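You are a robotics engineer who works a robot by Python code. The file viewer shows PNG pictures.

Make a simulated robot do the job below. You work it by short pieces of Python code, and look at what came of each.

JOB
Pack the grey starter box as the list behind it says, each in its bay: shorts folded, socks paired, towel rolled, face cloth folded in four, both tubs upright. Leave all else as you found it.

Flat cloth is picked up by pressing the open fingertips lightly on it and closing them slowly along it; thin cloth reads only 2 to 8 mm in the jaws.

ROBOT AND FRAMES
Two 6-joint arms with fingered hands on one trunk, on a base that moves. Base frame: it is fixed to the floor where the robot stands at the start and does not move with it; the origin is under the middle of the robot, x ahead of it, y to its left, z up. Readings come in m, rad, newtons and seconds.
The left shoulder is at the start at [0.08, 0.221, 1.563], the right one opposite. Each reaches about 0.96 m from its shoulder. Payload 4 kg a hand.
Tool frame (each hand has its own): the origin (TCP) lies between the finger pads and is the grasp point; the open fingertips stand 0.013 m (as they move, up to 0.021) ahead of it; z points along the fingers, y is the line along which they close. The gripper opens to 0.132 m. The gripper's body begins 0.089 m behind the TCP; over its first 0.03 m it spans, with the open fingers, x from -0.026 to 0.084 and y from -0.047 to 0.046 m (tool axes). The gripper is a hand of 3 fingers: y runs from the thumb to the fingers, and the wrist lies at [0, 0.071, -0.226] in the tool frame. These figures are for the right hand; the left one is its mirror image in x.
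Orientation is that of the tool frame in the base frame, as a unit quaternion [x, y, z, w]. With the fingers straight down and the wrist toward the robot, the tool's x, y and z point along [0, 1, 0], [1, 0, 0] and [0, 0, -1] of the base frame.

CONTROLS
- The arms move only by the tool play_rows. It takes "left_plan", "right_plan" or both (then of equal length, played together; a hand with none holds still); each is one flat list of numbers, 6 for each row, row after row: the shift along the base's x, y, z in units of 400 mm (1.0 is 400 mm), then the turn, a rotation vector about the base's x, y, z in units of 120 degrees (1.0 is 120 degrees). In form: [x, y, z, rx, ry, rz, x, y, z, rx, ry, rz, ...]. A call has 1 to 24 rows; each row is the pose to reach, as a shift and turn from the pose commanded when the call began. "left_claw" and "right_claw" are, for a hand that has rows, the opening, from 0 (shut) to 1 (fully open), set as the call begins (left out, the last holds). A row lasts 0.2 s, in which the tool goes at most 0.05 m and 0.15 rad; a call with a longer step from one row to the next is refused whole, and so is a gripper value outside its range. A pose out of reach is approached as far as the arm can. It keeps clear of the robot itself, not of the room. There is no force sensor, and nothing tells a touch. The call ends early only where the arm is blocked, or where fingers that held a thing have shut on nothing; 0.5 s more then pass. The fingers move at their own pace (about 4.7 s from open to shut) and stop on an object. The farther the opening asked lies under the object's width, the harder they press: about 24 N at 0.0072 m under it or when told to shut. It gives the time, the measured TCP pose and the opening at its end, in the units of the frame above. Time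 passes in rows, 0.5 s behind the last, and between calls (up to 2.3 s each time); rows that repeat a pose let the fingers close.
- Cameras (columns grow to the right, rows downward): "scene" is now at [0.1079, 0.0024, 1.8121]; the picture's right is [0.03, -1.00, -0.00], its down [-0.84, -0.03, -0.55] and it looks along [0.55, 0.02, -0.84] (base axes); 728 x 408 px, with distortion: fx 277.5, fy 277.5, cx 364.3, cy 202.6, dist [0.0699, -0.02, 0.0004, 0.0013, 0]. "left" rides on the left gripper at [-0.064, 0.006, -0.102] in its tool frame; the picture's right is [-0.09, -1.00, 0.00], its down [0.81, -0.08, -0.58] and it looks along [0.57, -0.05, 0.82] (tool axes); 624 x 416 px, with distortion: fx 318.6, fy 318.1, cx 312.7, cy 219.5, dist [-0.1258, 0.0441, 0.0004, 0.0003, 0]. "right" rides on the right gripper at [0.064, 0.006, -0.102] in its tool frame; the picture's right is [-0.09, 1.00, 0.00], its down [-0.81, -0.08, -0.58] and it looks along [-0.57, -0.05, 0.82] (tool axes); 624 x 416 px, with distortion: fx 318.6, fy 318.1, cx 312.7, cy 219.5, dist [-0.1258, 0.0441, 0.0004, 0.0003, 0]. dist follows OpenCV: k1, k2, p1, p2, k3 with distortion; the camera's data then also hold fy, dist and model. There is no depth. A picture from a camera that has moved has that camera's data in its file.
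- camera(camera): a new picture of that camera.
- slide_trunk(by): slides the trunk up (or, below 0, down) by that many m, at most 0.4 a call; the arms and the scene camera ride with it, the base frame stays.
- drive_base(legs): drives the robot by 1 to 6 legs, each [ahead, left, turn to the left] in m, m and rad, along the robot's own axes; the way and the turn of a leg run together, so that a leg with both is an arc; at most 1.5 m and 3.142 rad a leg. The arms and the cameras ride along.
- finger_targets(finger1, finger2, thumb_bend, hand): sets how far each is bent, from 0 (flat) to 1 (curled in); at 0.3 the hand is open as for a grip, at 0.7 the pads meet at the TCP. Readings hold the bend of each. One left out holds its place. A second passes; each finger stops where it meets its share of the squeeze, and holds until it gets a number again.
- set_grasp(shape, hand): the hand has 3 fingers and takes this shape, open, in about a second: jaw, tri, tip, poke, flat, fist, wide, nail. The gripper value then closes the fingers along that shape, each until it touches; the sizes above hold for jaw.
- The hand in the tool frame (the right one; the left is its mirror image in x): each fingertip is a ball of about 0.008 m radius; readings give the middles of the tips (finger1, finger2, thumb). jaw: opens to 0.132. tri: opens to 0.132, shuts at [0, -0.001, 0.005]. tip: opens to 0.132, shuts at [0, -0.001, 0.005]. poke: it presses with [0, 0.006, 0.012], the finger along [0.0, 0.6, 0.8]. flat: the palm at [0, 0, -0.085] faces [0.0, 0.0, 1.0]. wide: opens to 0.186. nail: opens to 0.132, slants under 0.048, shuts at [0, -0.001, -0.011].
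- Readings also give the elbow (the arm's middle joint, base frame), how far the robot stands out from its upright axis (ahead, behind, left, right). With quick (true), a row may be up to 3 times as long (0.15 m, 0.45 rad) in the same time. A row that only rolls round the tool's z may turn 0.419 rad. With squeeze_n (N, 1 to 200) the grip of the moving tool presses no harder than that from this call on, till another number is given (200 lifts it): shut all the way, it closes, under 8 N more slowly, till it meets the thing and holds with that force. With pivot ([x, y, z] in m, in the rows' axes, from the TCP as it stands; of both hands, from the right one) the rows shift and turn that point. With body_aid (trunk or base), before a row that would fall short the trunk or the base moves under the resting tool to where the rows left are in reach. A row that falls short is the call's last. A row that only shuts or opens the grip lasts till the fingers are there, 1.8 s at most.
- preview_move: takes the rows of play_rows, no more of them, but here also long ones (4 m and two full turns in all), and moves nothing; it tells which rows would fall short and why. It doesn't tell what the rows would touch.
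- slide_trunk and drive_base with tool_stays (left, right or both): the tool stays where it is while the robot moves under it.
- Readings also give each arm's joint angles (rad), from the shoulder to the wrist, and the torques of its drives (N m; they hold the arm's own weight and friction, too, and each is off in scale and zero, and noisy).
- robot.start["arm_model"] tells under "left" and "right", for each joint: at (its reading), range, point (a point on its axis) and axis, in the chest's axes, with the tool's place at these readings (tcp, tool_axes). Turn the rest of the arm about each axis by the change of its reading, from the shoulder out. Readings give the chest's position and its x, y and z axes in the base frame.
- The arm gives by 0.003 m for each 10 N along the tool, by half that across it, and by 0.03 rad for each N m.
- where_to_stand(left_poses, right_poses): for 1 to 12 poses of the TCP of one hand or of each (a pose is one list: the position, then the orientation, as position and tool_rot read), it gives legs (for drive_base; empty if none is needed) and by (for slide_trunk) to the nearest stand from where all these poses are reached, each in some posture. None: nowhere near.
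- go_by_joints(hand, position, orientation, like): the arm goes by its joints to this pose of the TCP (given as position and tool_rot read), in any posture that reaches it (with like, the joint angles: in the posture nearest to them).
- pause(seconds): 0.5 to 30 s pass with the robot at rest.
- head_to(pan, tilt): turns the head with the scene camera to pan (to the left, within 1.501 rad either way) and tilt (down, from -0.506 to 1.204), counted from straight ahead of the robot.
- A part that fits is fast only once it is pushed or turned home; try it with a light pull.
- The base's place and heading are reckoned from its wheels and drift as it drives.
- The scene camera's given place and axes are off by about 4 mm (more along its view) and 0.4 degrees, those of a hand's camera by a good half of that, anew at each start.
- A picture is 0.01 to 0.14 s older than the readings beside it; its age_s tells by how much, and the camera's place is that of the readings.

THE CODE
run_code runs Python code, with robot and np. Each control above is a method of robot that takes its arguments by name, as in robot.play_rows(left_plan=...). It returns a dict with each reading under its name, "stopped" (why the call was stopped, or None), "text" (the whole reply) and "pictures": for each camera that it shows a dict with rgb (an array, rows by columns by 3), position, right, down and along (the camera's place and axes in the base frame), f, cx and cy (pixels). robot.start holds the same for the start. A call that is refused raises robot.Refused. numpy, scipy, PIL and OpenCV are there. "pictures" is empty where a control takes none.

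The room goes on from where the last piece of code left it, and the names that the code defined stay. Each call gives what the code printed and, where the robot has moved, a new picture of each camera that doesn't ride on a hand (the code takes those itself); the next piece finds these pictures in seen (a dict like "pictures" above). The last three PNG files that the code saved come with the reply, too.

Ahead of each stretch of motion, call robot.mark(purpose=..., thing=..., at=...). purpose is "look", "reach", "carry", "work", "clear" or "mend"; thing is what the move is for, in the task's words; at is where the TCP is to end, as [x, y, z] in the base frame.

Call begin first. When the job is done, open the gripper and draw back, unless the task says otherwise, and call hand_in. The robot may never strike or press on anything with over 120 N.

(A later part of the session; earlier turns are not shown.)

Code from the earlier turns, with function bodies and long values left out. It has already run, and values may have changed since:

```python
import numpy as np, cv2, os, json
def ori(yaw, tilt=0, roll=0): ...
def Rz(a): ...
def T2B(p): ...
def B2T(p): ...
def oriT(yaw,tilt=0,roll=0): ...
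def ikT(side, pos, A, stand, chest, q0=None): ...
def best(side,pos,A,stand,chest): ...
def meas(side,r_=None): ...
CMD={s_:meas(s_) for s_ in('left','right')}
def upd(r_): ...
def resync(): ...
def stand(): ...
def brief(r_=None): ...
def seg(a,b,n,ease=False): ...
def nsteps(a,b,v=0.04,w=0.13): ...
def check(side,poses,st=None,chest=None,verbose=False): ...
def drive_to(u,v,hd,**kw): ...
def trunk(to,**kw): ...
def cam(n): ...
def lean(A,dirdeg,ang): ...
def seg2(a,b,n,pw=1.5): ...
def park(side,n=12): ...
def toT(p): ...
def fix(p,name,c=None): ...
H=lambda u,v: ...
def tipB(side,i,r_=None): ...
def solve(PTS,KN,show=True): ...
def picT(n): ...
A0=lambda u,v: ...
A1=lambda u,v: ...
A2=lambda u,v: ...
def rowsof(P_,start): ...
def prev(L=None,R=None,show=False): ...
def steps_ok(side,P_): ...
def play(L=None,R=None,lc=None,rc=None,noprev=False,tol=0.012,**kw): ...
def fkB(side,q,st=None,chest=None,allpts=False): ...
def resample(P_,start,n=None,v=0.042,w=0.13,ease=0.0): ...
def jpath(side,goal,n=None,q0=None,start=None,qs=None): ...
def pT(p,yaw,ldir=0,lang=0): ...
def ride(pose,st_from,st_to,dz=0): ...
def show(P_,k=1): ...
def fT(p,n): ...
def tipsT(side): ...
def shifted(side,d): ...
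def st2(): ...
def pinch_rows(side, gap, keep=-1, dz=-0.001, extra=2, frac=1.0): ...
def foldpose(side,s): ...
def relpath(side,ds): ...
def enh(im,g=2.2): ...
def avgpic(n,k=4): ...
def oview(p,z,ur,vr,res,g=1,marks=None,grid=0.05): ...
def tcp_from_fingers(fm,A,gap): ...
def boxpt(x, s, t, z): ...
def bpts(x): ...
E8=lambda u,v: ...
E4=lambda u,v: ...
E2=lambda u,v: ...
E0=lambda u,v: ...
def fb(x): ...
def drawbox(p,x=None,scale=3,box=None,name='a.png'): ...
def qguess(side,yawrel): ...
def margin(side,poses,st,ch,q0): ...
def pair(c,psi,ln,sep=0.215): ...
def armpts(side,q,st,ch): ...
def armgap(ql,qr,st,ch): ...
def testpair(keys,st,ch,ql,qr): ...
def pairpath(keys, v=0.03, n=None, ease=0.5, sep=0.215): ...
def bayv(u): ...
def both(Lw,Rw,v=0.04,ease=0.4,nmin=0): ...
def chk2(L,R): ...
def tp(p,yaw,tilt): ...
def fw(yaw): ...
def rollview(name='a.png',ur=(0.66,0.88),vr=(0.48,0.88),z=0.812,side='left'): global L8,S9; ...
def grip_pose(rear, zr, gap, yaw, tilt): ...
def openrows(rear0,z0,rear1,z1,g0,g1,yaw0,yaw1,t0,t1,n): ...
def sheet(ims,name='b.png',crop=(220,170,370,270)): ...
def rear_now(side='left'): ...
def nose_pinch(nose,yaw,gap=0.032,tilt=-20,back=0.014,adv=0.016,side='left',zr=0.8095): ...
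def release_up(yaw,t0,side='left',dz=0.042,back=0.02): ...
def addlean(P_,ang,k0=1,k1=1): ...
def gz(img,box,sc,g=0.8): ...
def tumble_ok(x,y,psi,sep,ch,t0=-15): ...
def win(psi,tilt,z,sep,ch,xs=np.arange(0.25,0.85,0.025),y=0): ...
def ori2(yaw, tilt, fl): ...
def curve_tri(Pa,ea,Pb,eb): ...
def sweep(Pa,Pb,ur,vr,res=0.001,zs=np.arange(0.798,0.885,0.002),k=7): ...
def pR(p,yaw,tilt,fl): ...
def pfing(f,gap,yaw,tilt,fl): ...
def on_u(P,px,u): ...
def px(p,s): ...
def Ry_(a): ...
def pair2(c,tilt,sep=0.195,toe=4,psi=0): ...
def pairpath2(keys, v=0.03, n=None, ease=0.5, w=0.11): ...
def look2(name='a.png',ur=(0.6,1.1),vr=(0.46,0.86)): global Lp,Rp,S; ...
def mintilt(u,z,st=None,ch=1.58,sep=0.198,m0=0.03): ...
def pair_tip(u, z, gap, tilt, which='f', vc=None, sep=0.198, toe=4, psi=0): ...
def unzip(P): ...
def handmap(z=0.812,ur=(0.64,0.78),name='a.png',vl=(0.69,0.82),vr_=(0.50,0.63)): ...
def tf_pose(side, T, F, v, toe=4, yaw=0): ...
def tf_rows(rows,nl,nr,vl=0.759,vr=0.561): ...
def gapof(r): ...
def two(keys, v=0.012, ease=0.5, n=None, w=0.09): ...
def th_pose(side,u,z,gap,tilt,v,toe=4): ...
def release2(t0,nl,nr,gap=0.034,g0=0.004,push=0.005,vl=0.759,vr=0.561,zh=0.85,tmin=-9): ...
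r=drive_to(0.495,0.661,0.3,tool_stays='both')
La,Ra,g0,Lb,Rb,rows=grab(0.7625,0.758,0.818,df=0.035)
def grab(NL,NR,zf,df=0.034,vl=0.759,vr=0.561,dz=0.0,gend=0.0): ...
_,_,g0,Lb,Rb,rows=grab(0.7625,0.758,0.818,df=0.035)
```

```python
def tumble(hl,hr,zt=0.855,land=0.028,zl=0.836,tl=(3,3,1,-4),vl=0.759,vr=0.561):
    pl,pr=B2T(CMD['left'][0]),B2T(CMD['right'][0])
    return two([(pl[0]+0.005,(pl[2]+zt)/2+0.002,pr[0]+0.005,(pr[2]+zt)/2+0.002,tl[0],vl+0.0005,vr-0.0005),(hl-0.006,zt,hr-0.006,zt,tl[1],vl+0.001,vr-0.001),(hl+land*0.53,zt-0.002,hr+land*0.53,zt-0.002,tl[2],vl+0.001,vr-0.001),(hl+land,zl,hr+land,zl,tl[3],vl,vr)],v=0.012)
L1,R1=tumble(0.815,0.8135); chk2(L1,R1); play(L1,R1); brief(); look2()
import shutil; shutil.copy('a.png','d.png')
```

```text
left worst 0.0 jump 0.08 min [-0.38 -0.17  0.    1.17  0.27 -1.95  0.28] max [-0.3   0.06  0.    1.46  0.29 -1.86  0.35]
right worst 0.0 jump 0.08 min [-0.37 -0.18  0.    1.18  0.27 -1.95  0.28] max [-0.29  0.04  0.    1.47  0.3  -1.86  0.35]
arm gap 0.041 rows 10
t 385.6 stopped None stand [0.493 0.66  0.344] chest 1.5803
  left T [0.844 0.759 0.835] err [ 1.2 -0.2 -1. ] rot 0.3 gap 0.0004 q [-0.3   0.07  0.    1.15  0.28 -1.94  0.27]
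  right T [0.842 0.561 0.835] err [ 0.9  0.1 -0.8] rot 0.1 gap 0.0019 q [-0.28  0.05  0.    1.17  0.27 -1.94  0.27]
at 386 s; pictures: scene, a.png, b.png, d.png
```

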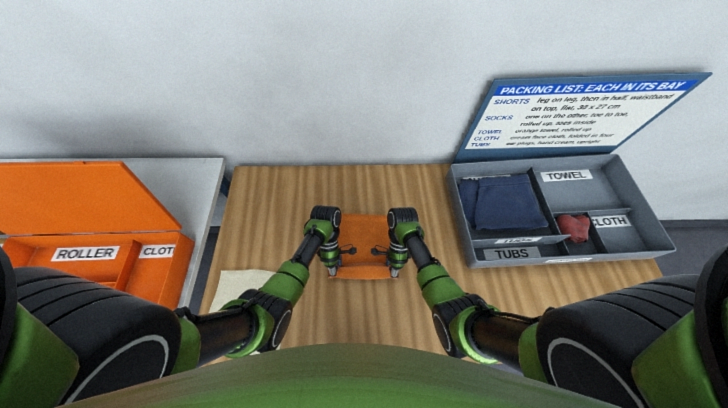

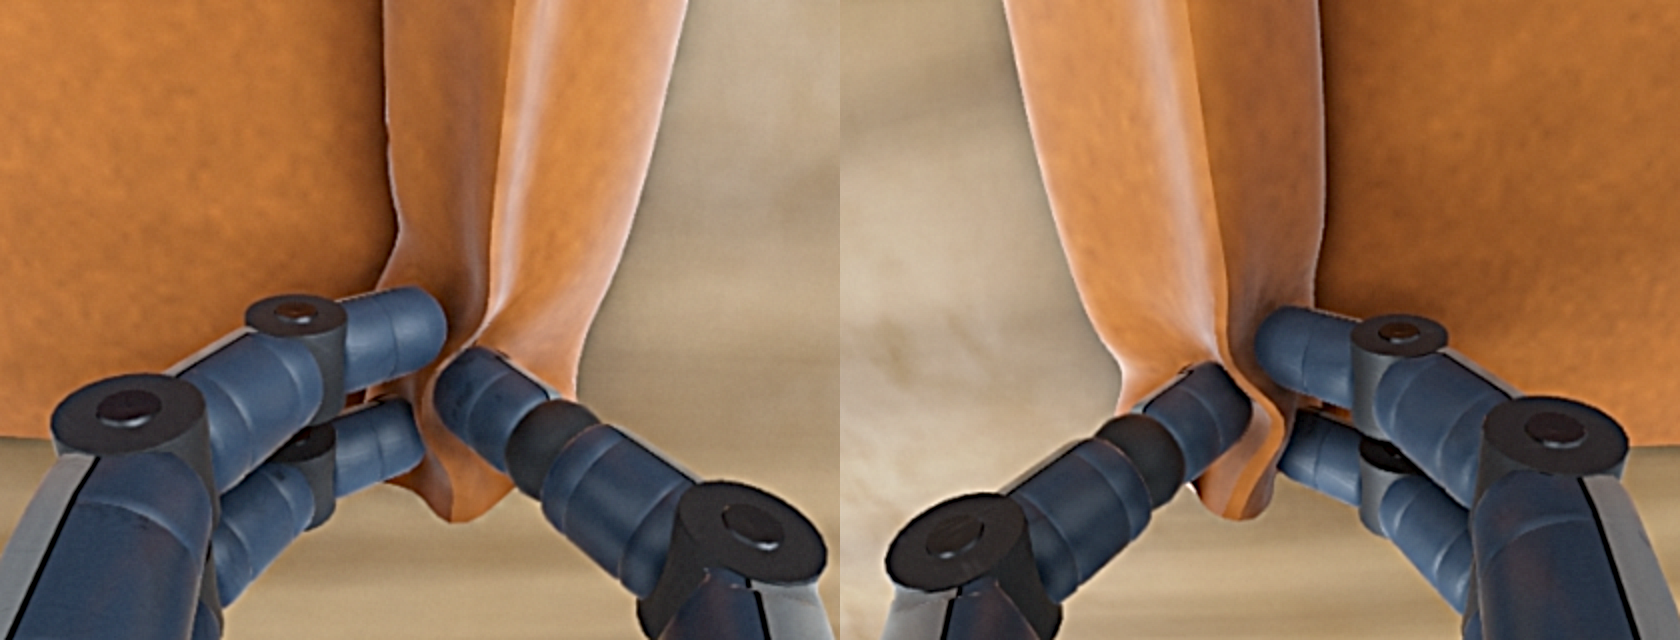

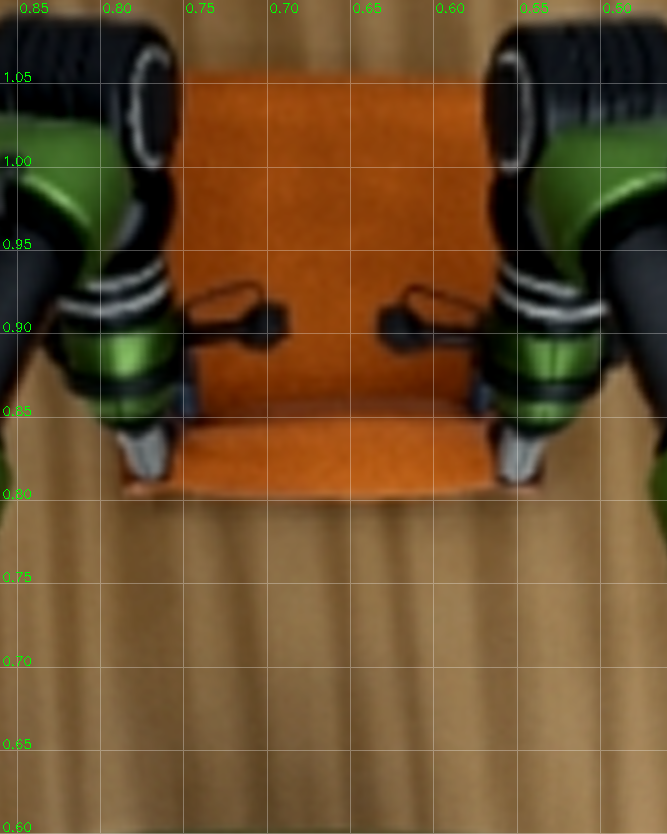

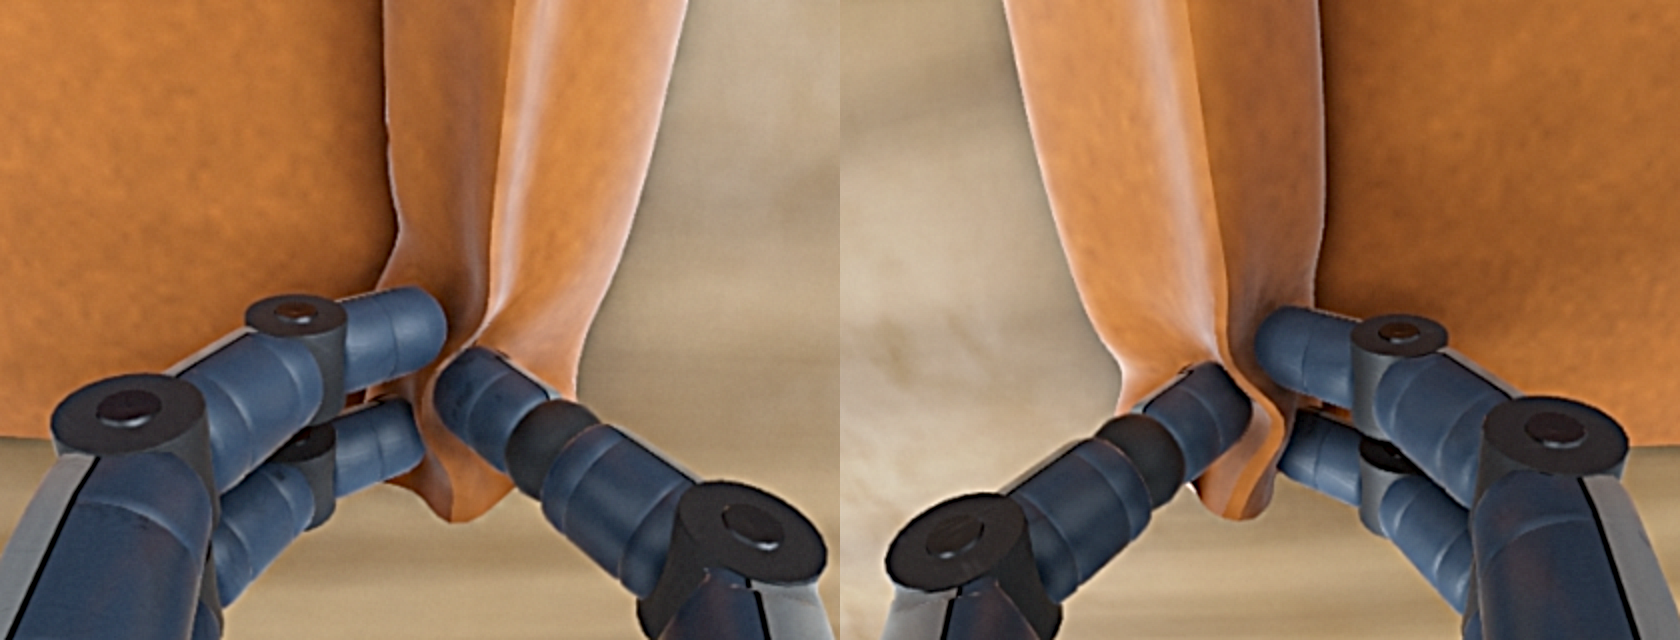

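```python
L1,R1=release2(-4,0.806,0.805,push=0.002,tmin=-4,gap=0.036); chk2(L1,R1); print(steps_ok('left',L1))
play(L1,R1,lc=0.036/0.132,rc=0.036/0.132); brief(); look2(); handmap(0.818,(0.77,0.91),'c.png')
```

```text
left worst 0.0 jump 0.08 min [-0.4  -0.23  0.    1.17  0.23 -1.93  0.27] max [-0.3   0.05  0.    1.59  0.27 -1.78  0.36]
right worst 0.0 jump 0.08 min [-0.39 -0.25  0.    1.19  0.23 -1.94  0.28] max [-0.29  0.04  0.    1.6   0.27 -1.78  0.37]
arm gap 0.041 rows 10
(np.float64(0.014039803650053825), 0.0523598775598299)
t 387.9 stopped None stand [0.493 0.66  0.344] chest 1.5803
  left T [0.815 0.759 0.86 ] err [ 1.4 -0.2 -1.3] rot 0.2 gap 0.037 q [-0.4  -0.22  0.    1.57  0.23 -1.77  0.36]
  right T [0.813 0.561 0.861] err [ 1.2 -0.1 -1.1] rot 0.2 gap 0.0361 q [-0.38 -0.24  0.    1.59  0.23 -1.77  0.36]
at 388 s; pictures: scene, a.png, b.png, c.png
```

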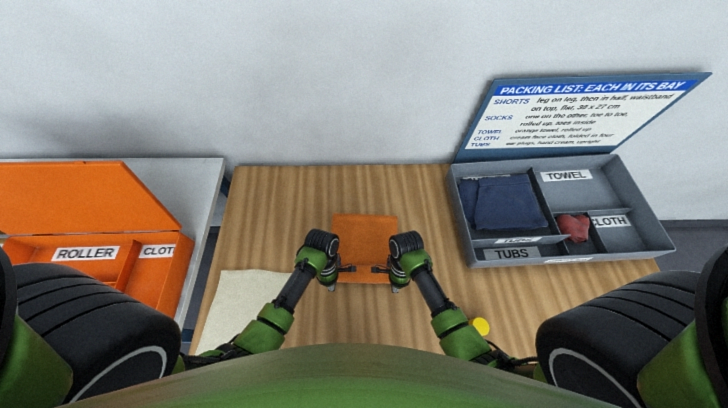

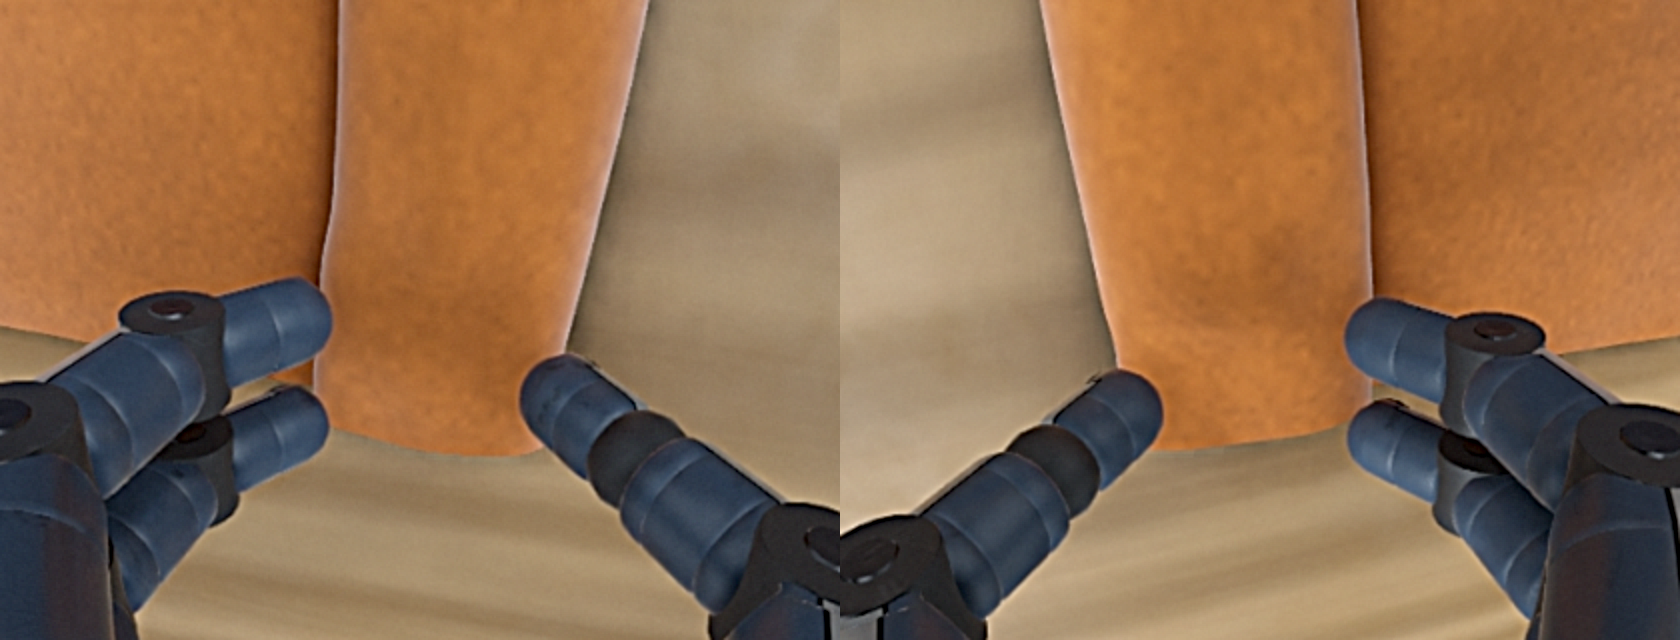

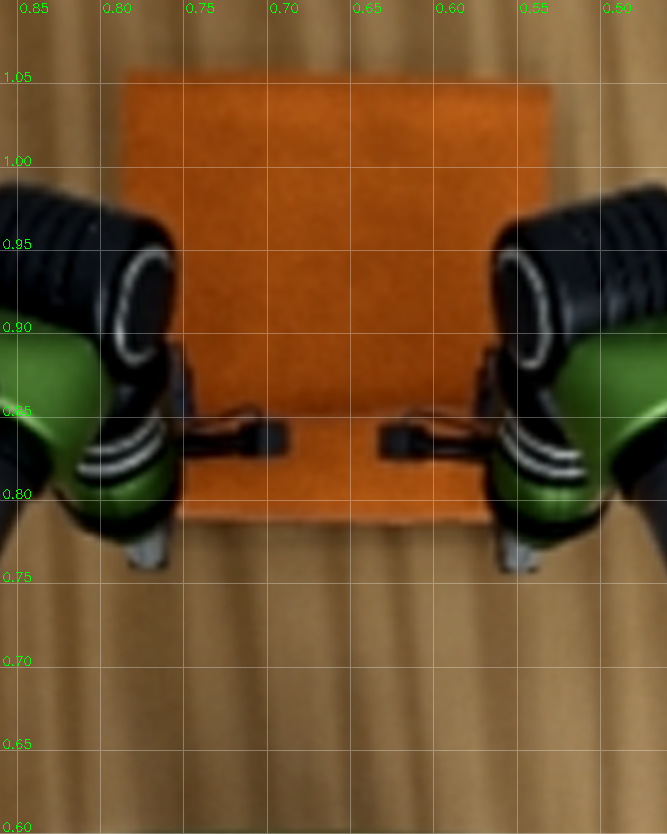

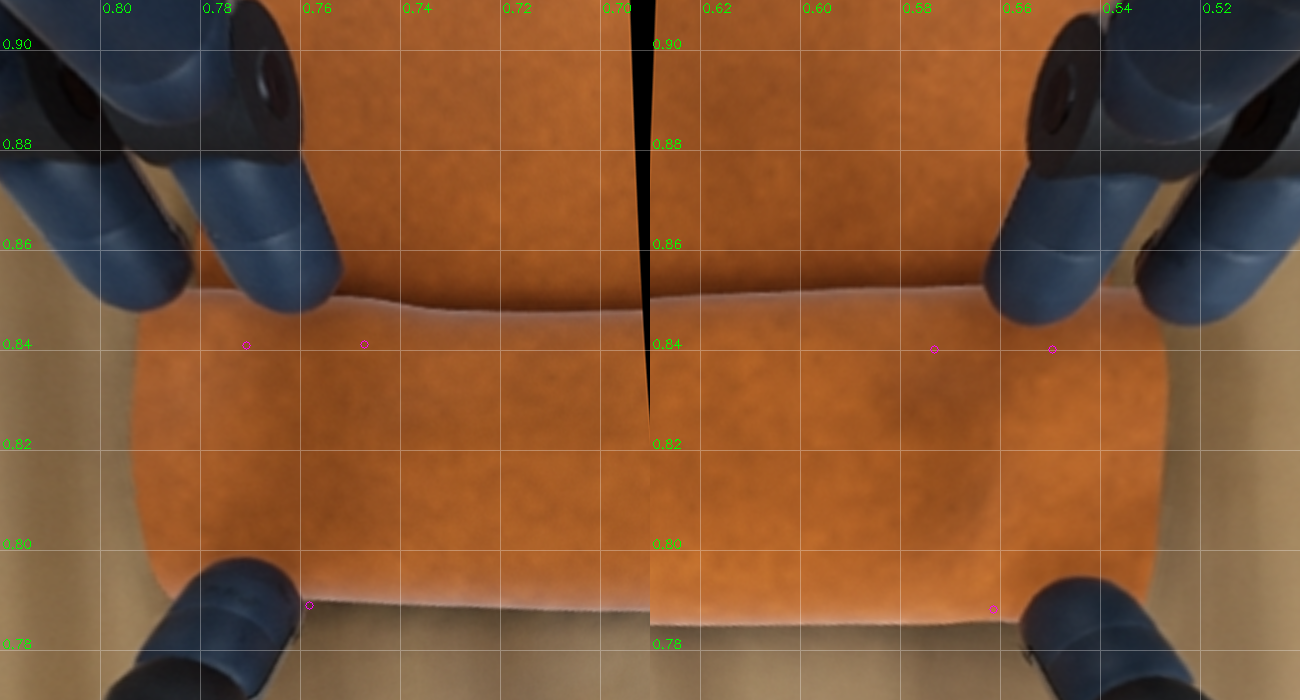

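```python
La,Ra,g0,Lb,Rb,rows=grab(0.790,0.786,0.819,df=0.037); chk2(La+Lb,Ra+Rb); print(steps_ok('left',La+Lb),steps_ok('right',Ra+Rb))
# the thumb first passes behind the nose
pre=tf_rows([(-0.016,0.846,0.036,0.858)],0.790,0.786); La=resample(pre[0]+La[1:],CMD['left'],n=6,v=0.014,ease=0.4); Ra=resample(pre[1]+Ra[1:],CMD['right'],n=len(La),v=0.014,ease=0.4)
La2,Ra2=tf_rows([(-0.016,0.844,0.036,0.857),(-0.015,0.825,0.037,0.837),(-0.013,0.8075,0.037,0.819)],0.790,0.786)
La=resample(La2,CMD['left'],n=6,v=0.014,ease=0.5); Ra=resample(Ra2,CMD['right'],n=len(La),v=0.014,ease=0.5)
play(La,Ra,lc=g0/0.132,rc=g0/0.132)
play(Lb,Rb,lc=0,rc=0); print(tipsT('left'),tipsT('right')); brief(); look2()
```

```text
left worst 0.0 jump 0.09 min [-0.43 -0.26  0.    1.27  0.23 -1.87  0.3 ] max [-0.34 -0.05  0.    1.58  0.28 -1.62  0.37]
right worst 0.0 jump 0.1 min [-0.43 -0.28  0.    1.29  0.23 -1.87  0.3 ] max [-0.33 -0.07  0.    1.6   0.28 -1.61  0.38]
arm gap 0.041 rows 14
(np.float64(0.011248250437760733), 0.09742551838298492) (np.float64(0.011731017349705466), 0.0974255183829849)
[array([0.826, 0.746, 0.822]), array([0.828, 0.771, 0.82 ]), array([0.81 , 0.758, 0.822])] [array([0.821, 0.574, 0.821]), array([0.823, 0.55 , 0.821]), array([0.807, 0.561, 0.821])]
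t 392.0 stopped None stand [0.493 0.66  0.344] chest 1.5803
  left T [0.816 0.759 0.825] err [ 2.4 -0.2  1. ] rot 0.5 gap 0.0029 q [-0.34 -0.04  0.    1.27  0.28 -1.86  0.3 ]
  right T [0.813 0.562 0.826] err [2.7 0.8 1.2] rot 0.3 gap 0.0013 q [-0.32 -0.06  0.    1.29  0.27 -1.86  0.3 ]
at 392 s; pictures: scene, a.png, b.png
```

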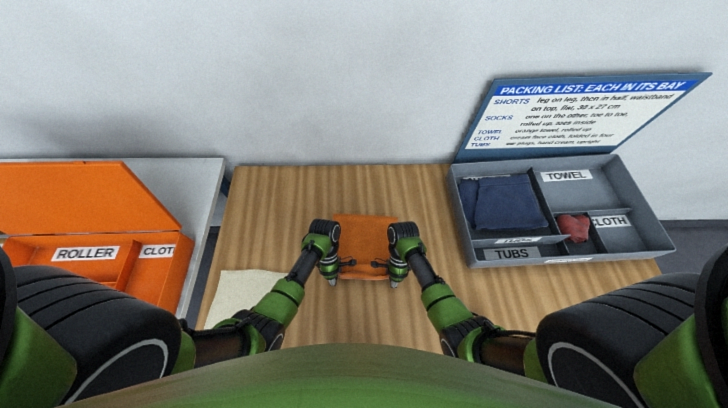

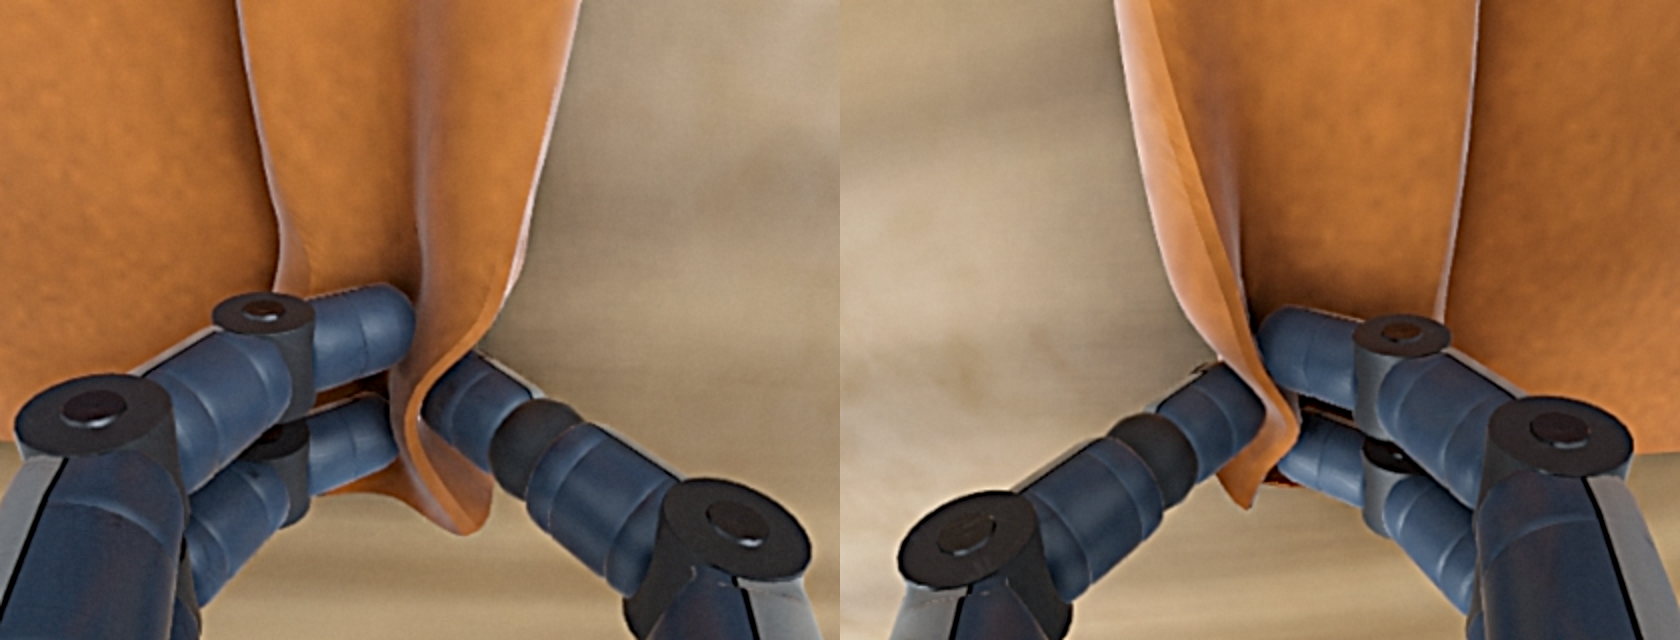

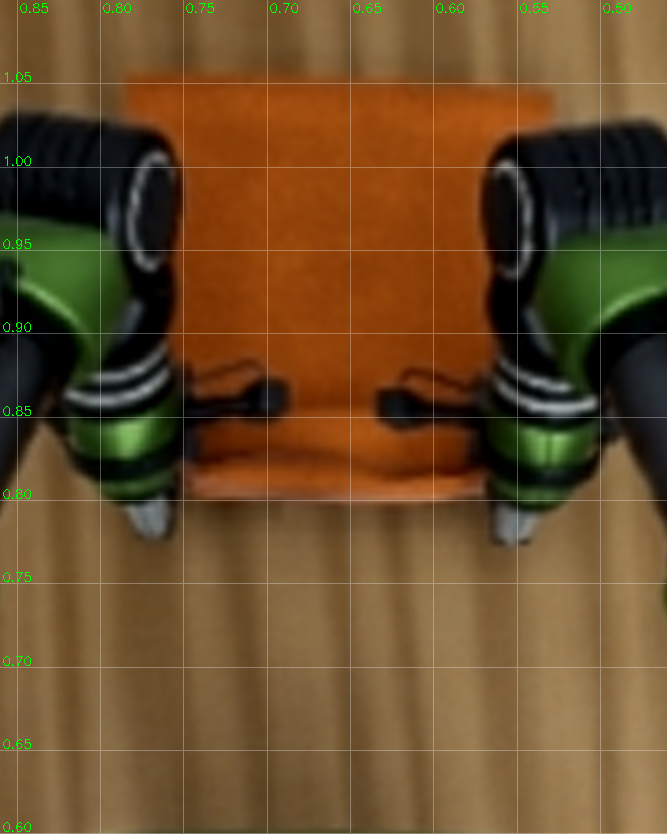

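```python
L1,R1=tumble(0.853,0.853,zt=0.861,land=0.045,zl=0.84,tl=(3,4,1,-6)); chk2(L1,R1); play(L1,R1); brief(); look2()
```

```text
left worst 0.0 jump 0.09 min [-0.35 -0.1   0.    0.92  0.25 -1.96  0.22] max [-0.26  0.25  0.    1.4   0.28 -1.87  0.32]
right worst 0.0 jump 0.09 min [-0.34 -0.12  0.    0.93  0.25 -1.96  0.22] max [-0.24  0.24  0.    1.41  0.28 -1.87  0.32]
arm gap 0.041 rows 13
t 395.3 stopped None stand [0.493 0.66  0.344] chest 1.5803
  left T [0.899 0.759 0.839] err [ 1.1 -0.  -1.1] rot 0.3 gap 0.0027 q [-0.26  0.26  0.    0.91  0.25 -1.92  0.22]
  right T [0.899 0.561 0.839] err [ 0.8  0.3 -1.4] rot 0.1 gap 0.0008 q [-0.24  0.25  0.    0.92  0.24 -1.93  0.22]
at 395 s; pictures: scene, a.png, b.png
```

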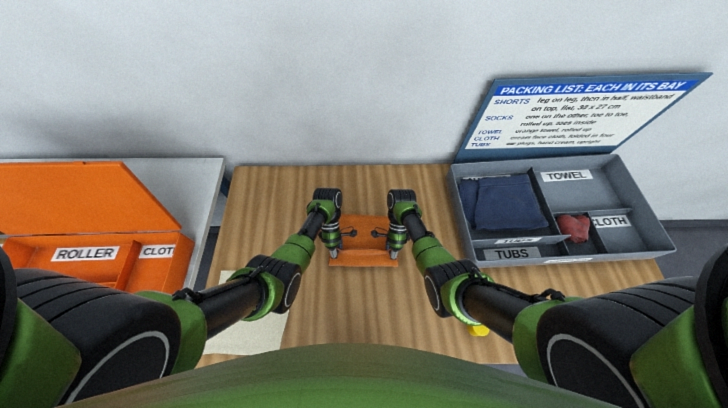

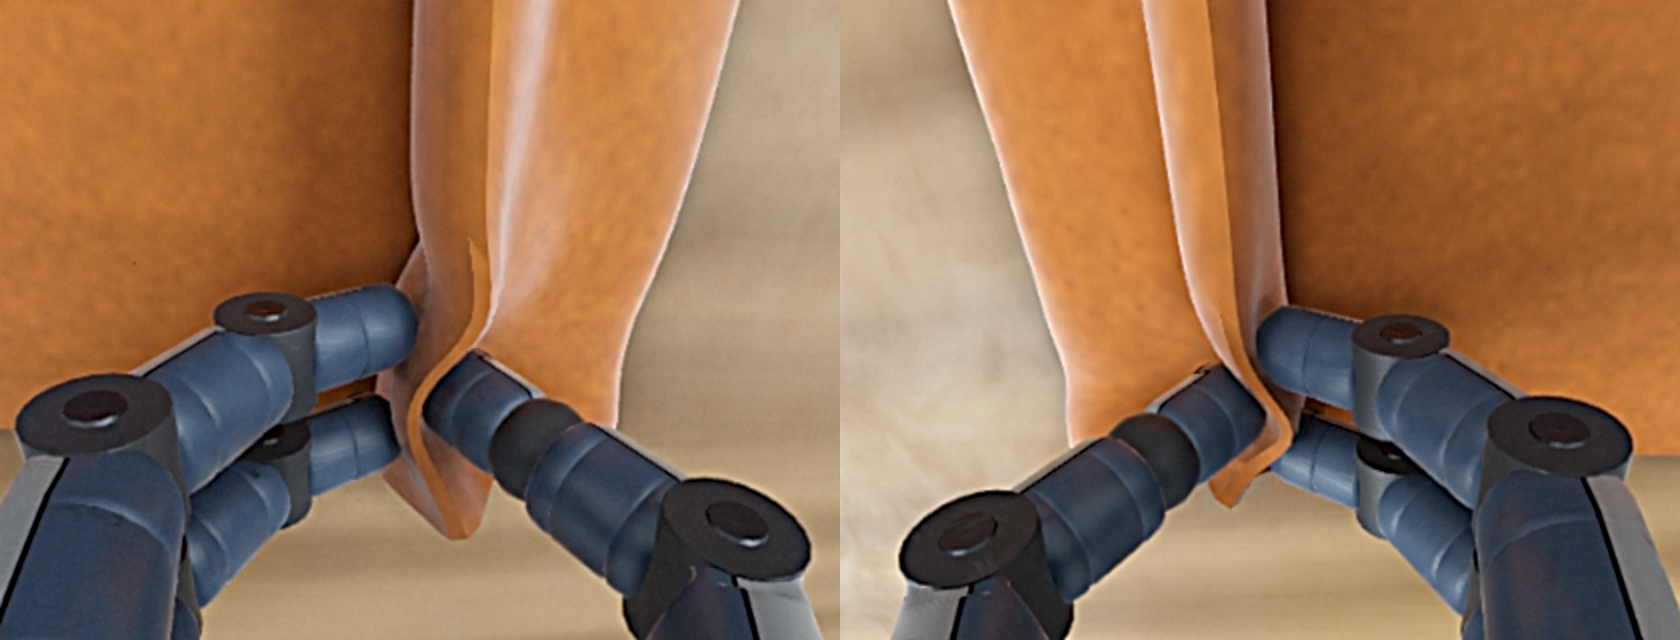

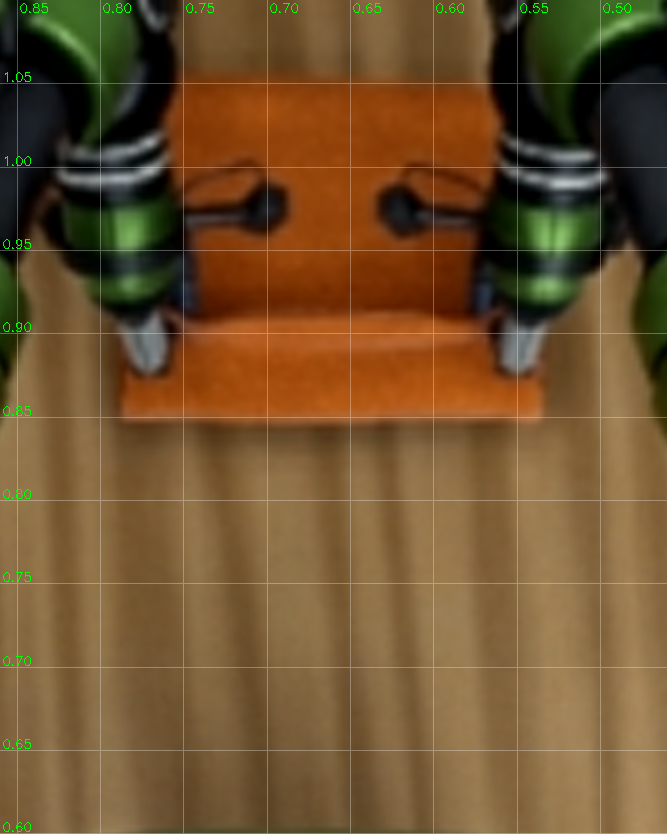

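```python
L1,R1=two([(0.890,0.838,0.890,0.838,-6,0.759,0.561)],v=0.004,n=3); play(L1,R1); look2(); shutil.copy('b.png','d.png')
L1,R1=release2(-6,0.845,0.845,push=0.004,tmin=-6,gap=0.038); chk2(L1,R1); print(steps_ok('left',L1))
```

```text
left worst 0.0 jump 0.11 min [-0.35 -0.14  0.    0.94  0.21 -1.93  0.23] max [-0.26  0.23  0.    1.52  0.25 -1.81  0.32]
right worst 0.0 jump 0.11 min [-0.34 -0.15  0.    0.95  0.21 -1.92  0.23] max [-0.25  0.22  0.    1.52  0.25 -1.8   0.32]
arm gap 0.041 rows 10
(np.float64(0.017379888481985982), 0.05235987755982989)
at 397 s; pictures: scene, a.png, b.png, d.png
```

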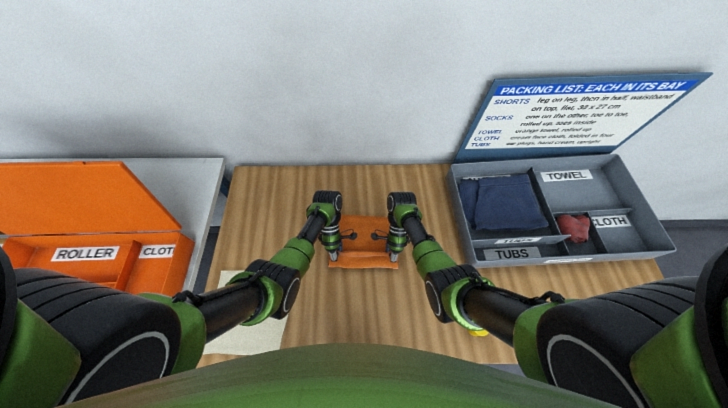

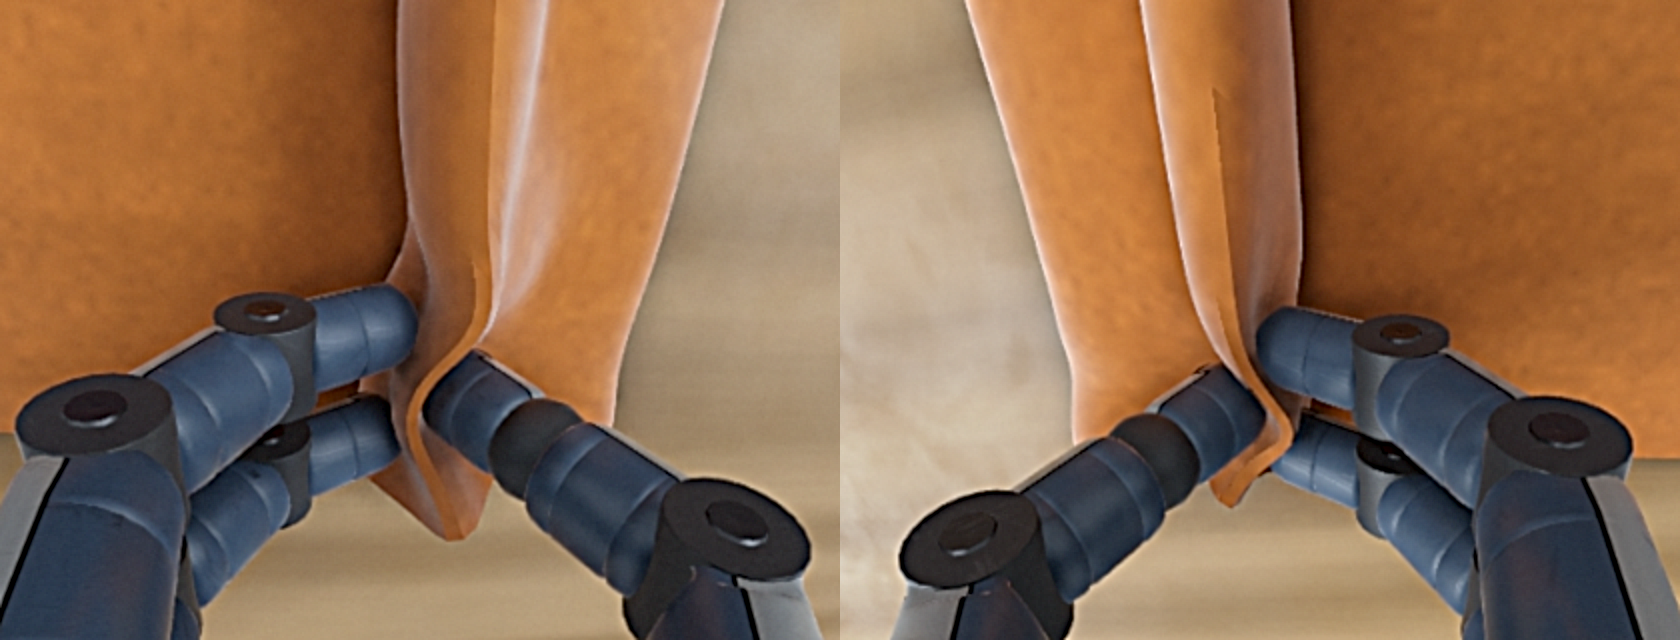

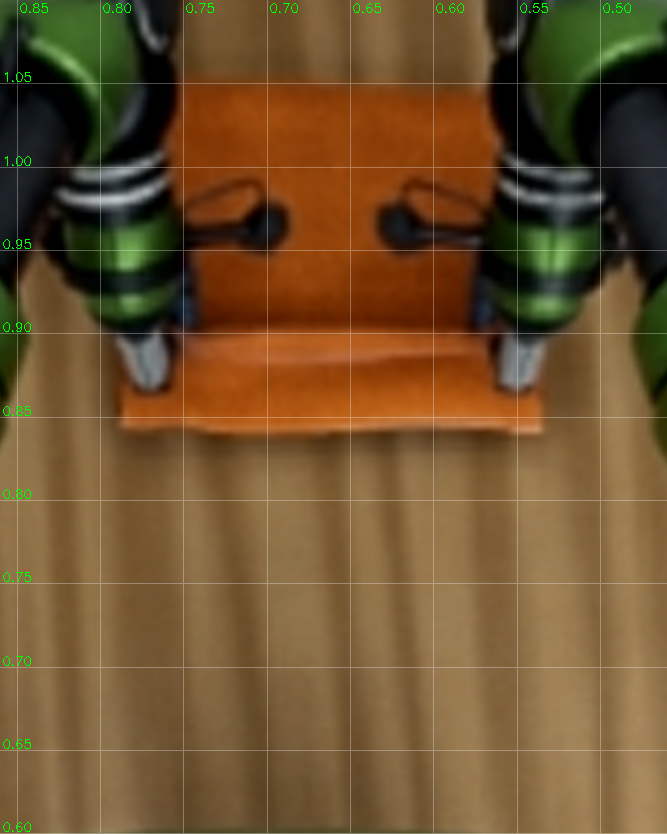

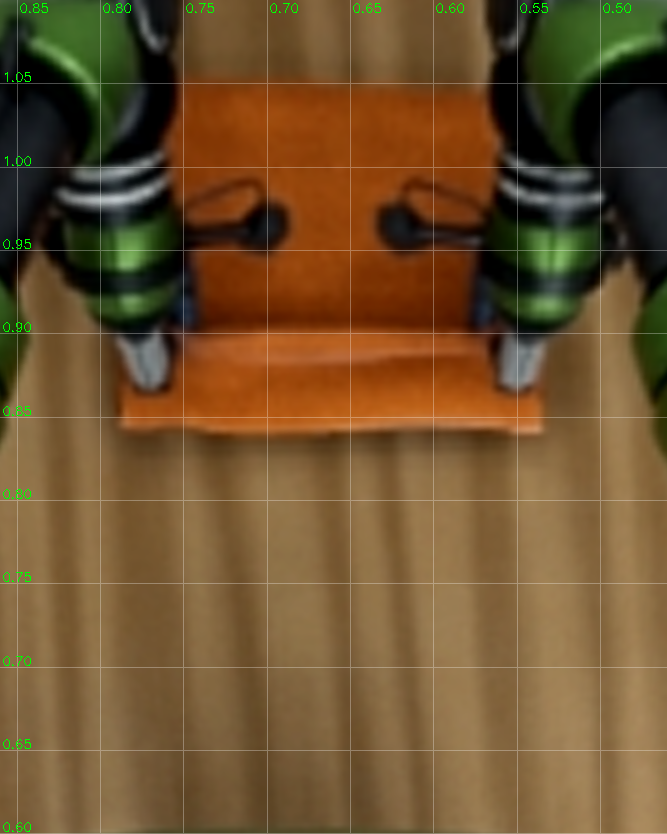

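```python
L1,R1=release2(-6,0.842,0.842,push=0.005,tmin=-6,gap=0.04); chk2(L1,R1)
play(L1,R1,lc=0.04/0.132,rc=0.04/0.132); brief(); look2(); handmap(0.818,(0.81,0.95),'c.png')
```

```text
left worst 0.0 jump 0.12 min [-0.36 -0.15  0.    0.94  0.21 -1.93  0.23] max [-0.26  0.23  0.    1.52  0.25 -1.81  0.32]
right worst 0.0 jump 0.12 min [-0.34 -0.15  0.    0.95  0.21 -1.92  0.22] max [-0.25  0.22  0.    1.53  0.25 -1.8   0.32]
arm gap 0.041 rows 10
t 399.7 stopped None stand [0.493 0.66  0.344] chest 1.5803
  left T [0.852 0.759 0.864] err [ 0.6 -0.2 -1. ] rot 0.1 gap 0.0407 q [-0.36 -0.14  0.    1.51  0.21 -1.8   0.32]
  right T [0.851 0.561 0.863] err [ 0.2  0.3 -0.9] rot 0.1 gap 0.0405 q [-0.34 -0.15  0.    1.52  0.21 -1.8   0.32]
at 400 s; pictures: scene, a.png, b.png, c.png
```

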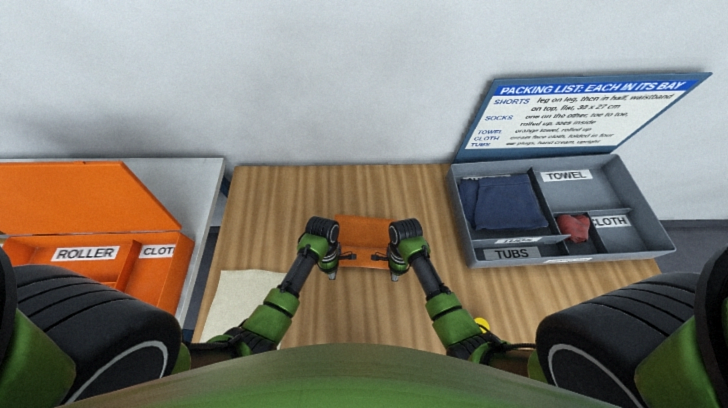

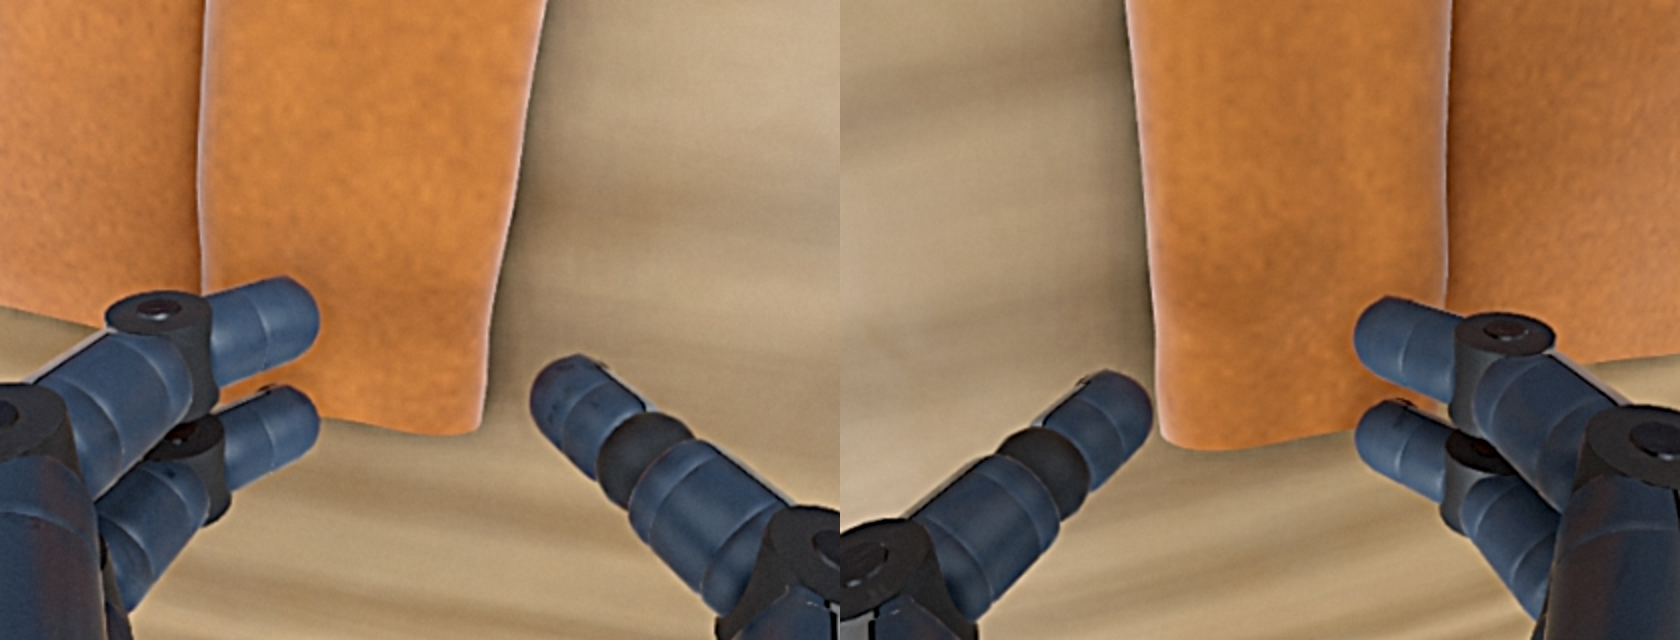

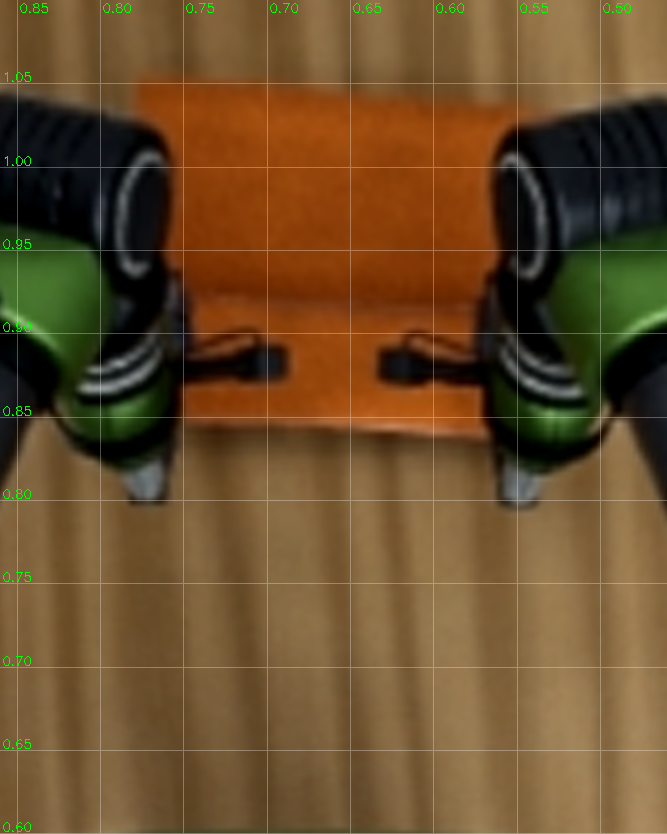

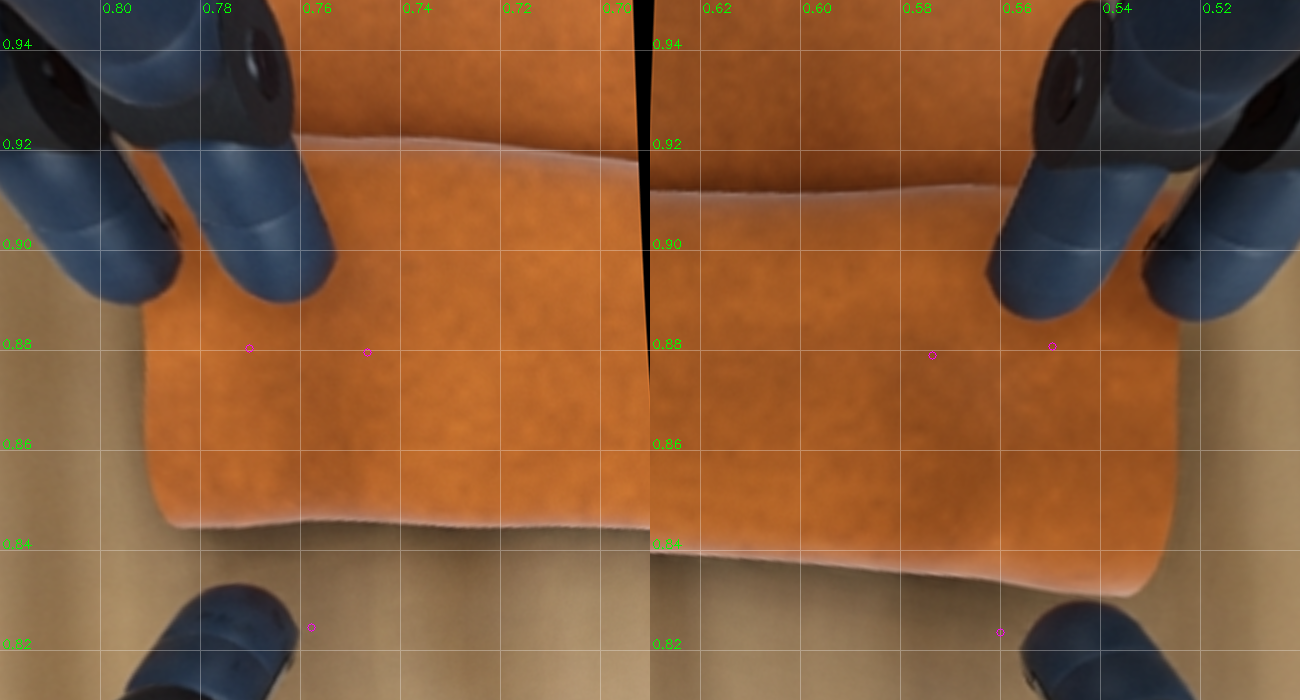

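```python
_,_,g0,Lb,Rb,rows=grab(0.846,0.8345,0.8195,df=0.036,vl=0.757,vr=0.559)
La2,Ra2=tf_rows([(-0.018,0.843,0.035,0.856),(-0.015,0.825,0.036,0.837),(-0.013,0.8075,0.036,0.8195)],0.846,0.8345,0.757,0.559)
La=resample(La2,CMD['left'],n=6,v=0.014,ease=0.5); Ra=resample(Ra2,CMD['right'],n=len(La),v=0.014,ease=0.5); chk2(La+Lb,Ra+Rb)
play(La,Ra,lc=g0/0.132,rc=g0/0.132)
play(Lb,Rb,lc=0,rc=0); print(tipsT('left'),tipsT('right')); brief(); look2()
```

```text
left worst 0.0 jump 0.09 min [-0.37 -0.14  0.    1.1   0.2  -1.86  0.25] max [-0.3   0.1   0.    1.5   0.25 -1.62  0.32]
right worst 0.0 jump 0.09 min [-0.35 -0.18  0.    1.15  0.2  -1.87  0.25] max [-0.28  0.05  0.    1.52  0.25 -1.62  0.32]
arm gap 0.041 rows 15
[array([0.878, 0.744, 0.823]), array([0.881, 0.767, 0.822]), array([0.863, 0.756, 0.823])] [array([0.869, 0.572, 0.823]), array([0.871, 0.548, 0.823]), array([0.849, 0.56 , 0.823])]
t 404.0 stopped None stand [0.493 0.66  0.344] chest 1.5803
  left T [0.871 0.756 0.827] err [ 1.7 -0.8  1.6] rot 0.5 gap 0.0013 q [-0.3   0.1   0.    1.1   0.25 -1.85  0.25]
  right T [0.86  0.56  0.827] err [2.8 0.9 2.1] rot 0.4 gap 0.0071 q [-0.28  0.06  0.    1.15  0.24 -1.86  0.26]
at 404 s; pictures: scene, a.png, b.png
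```

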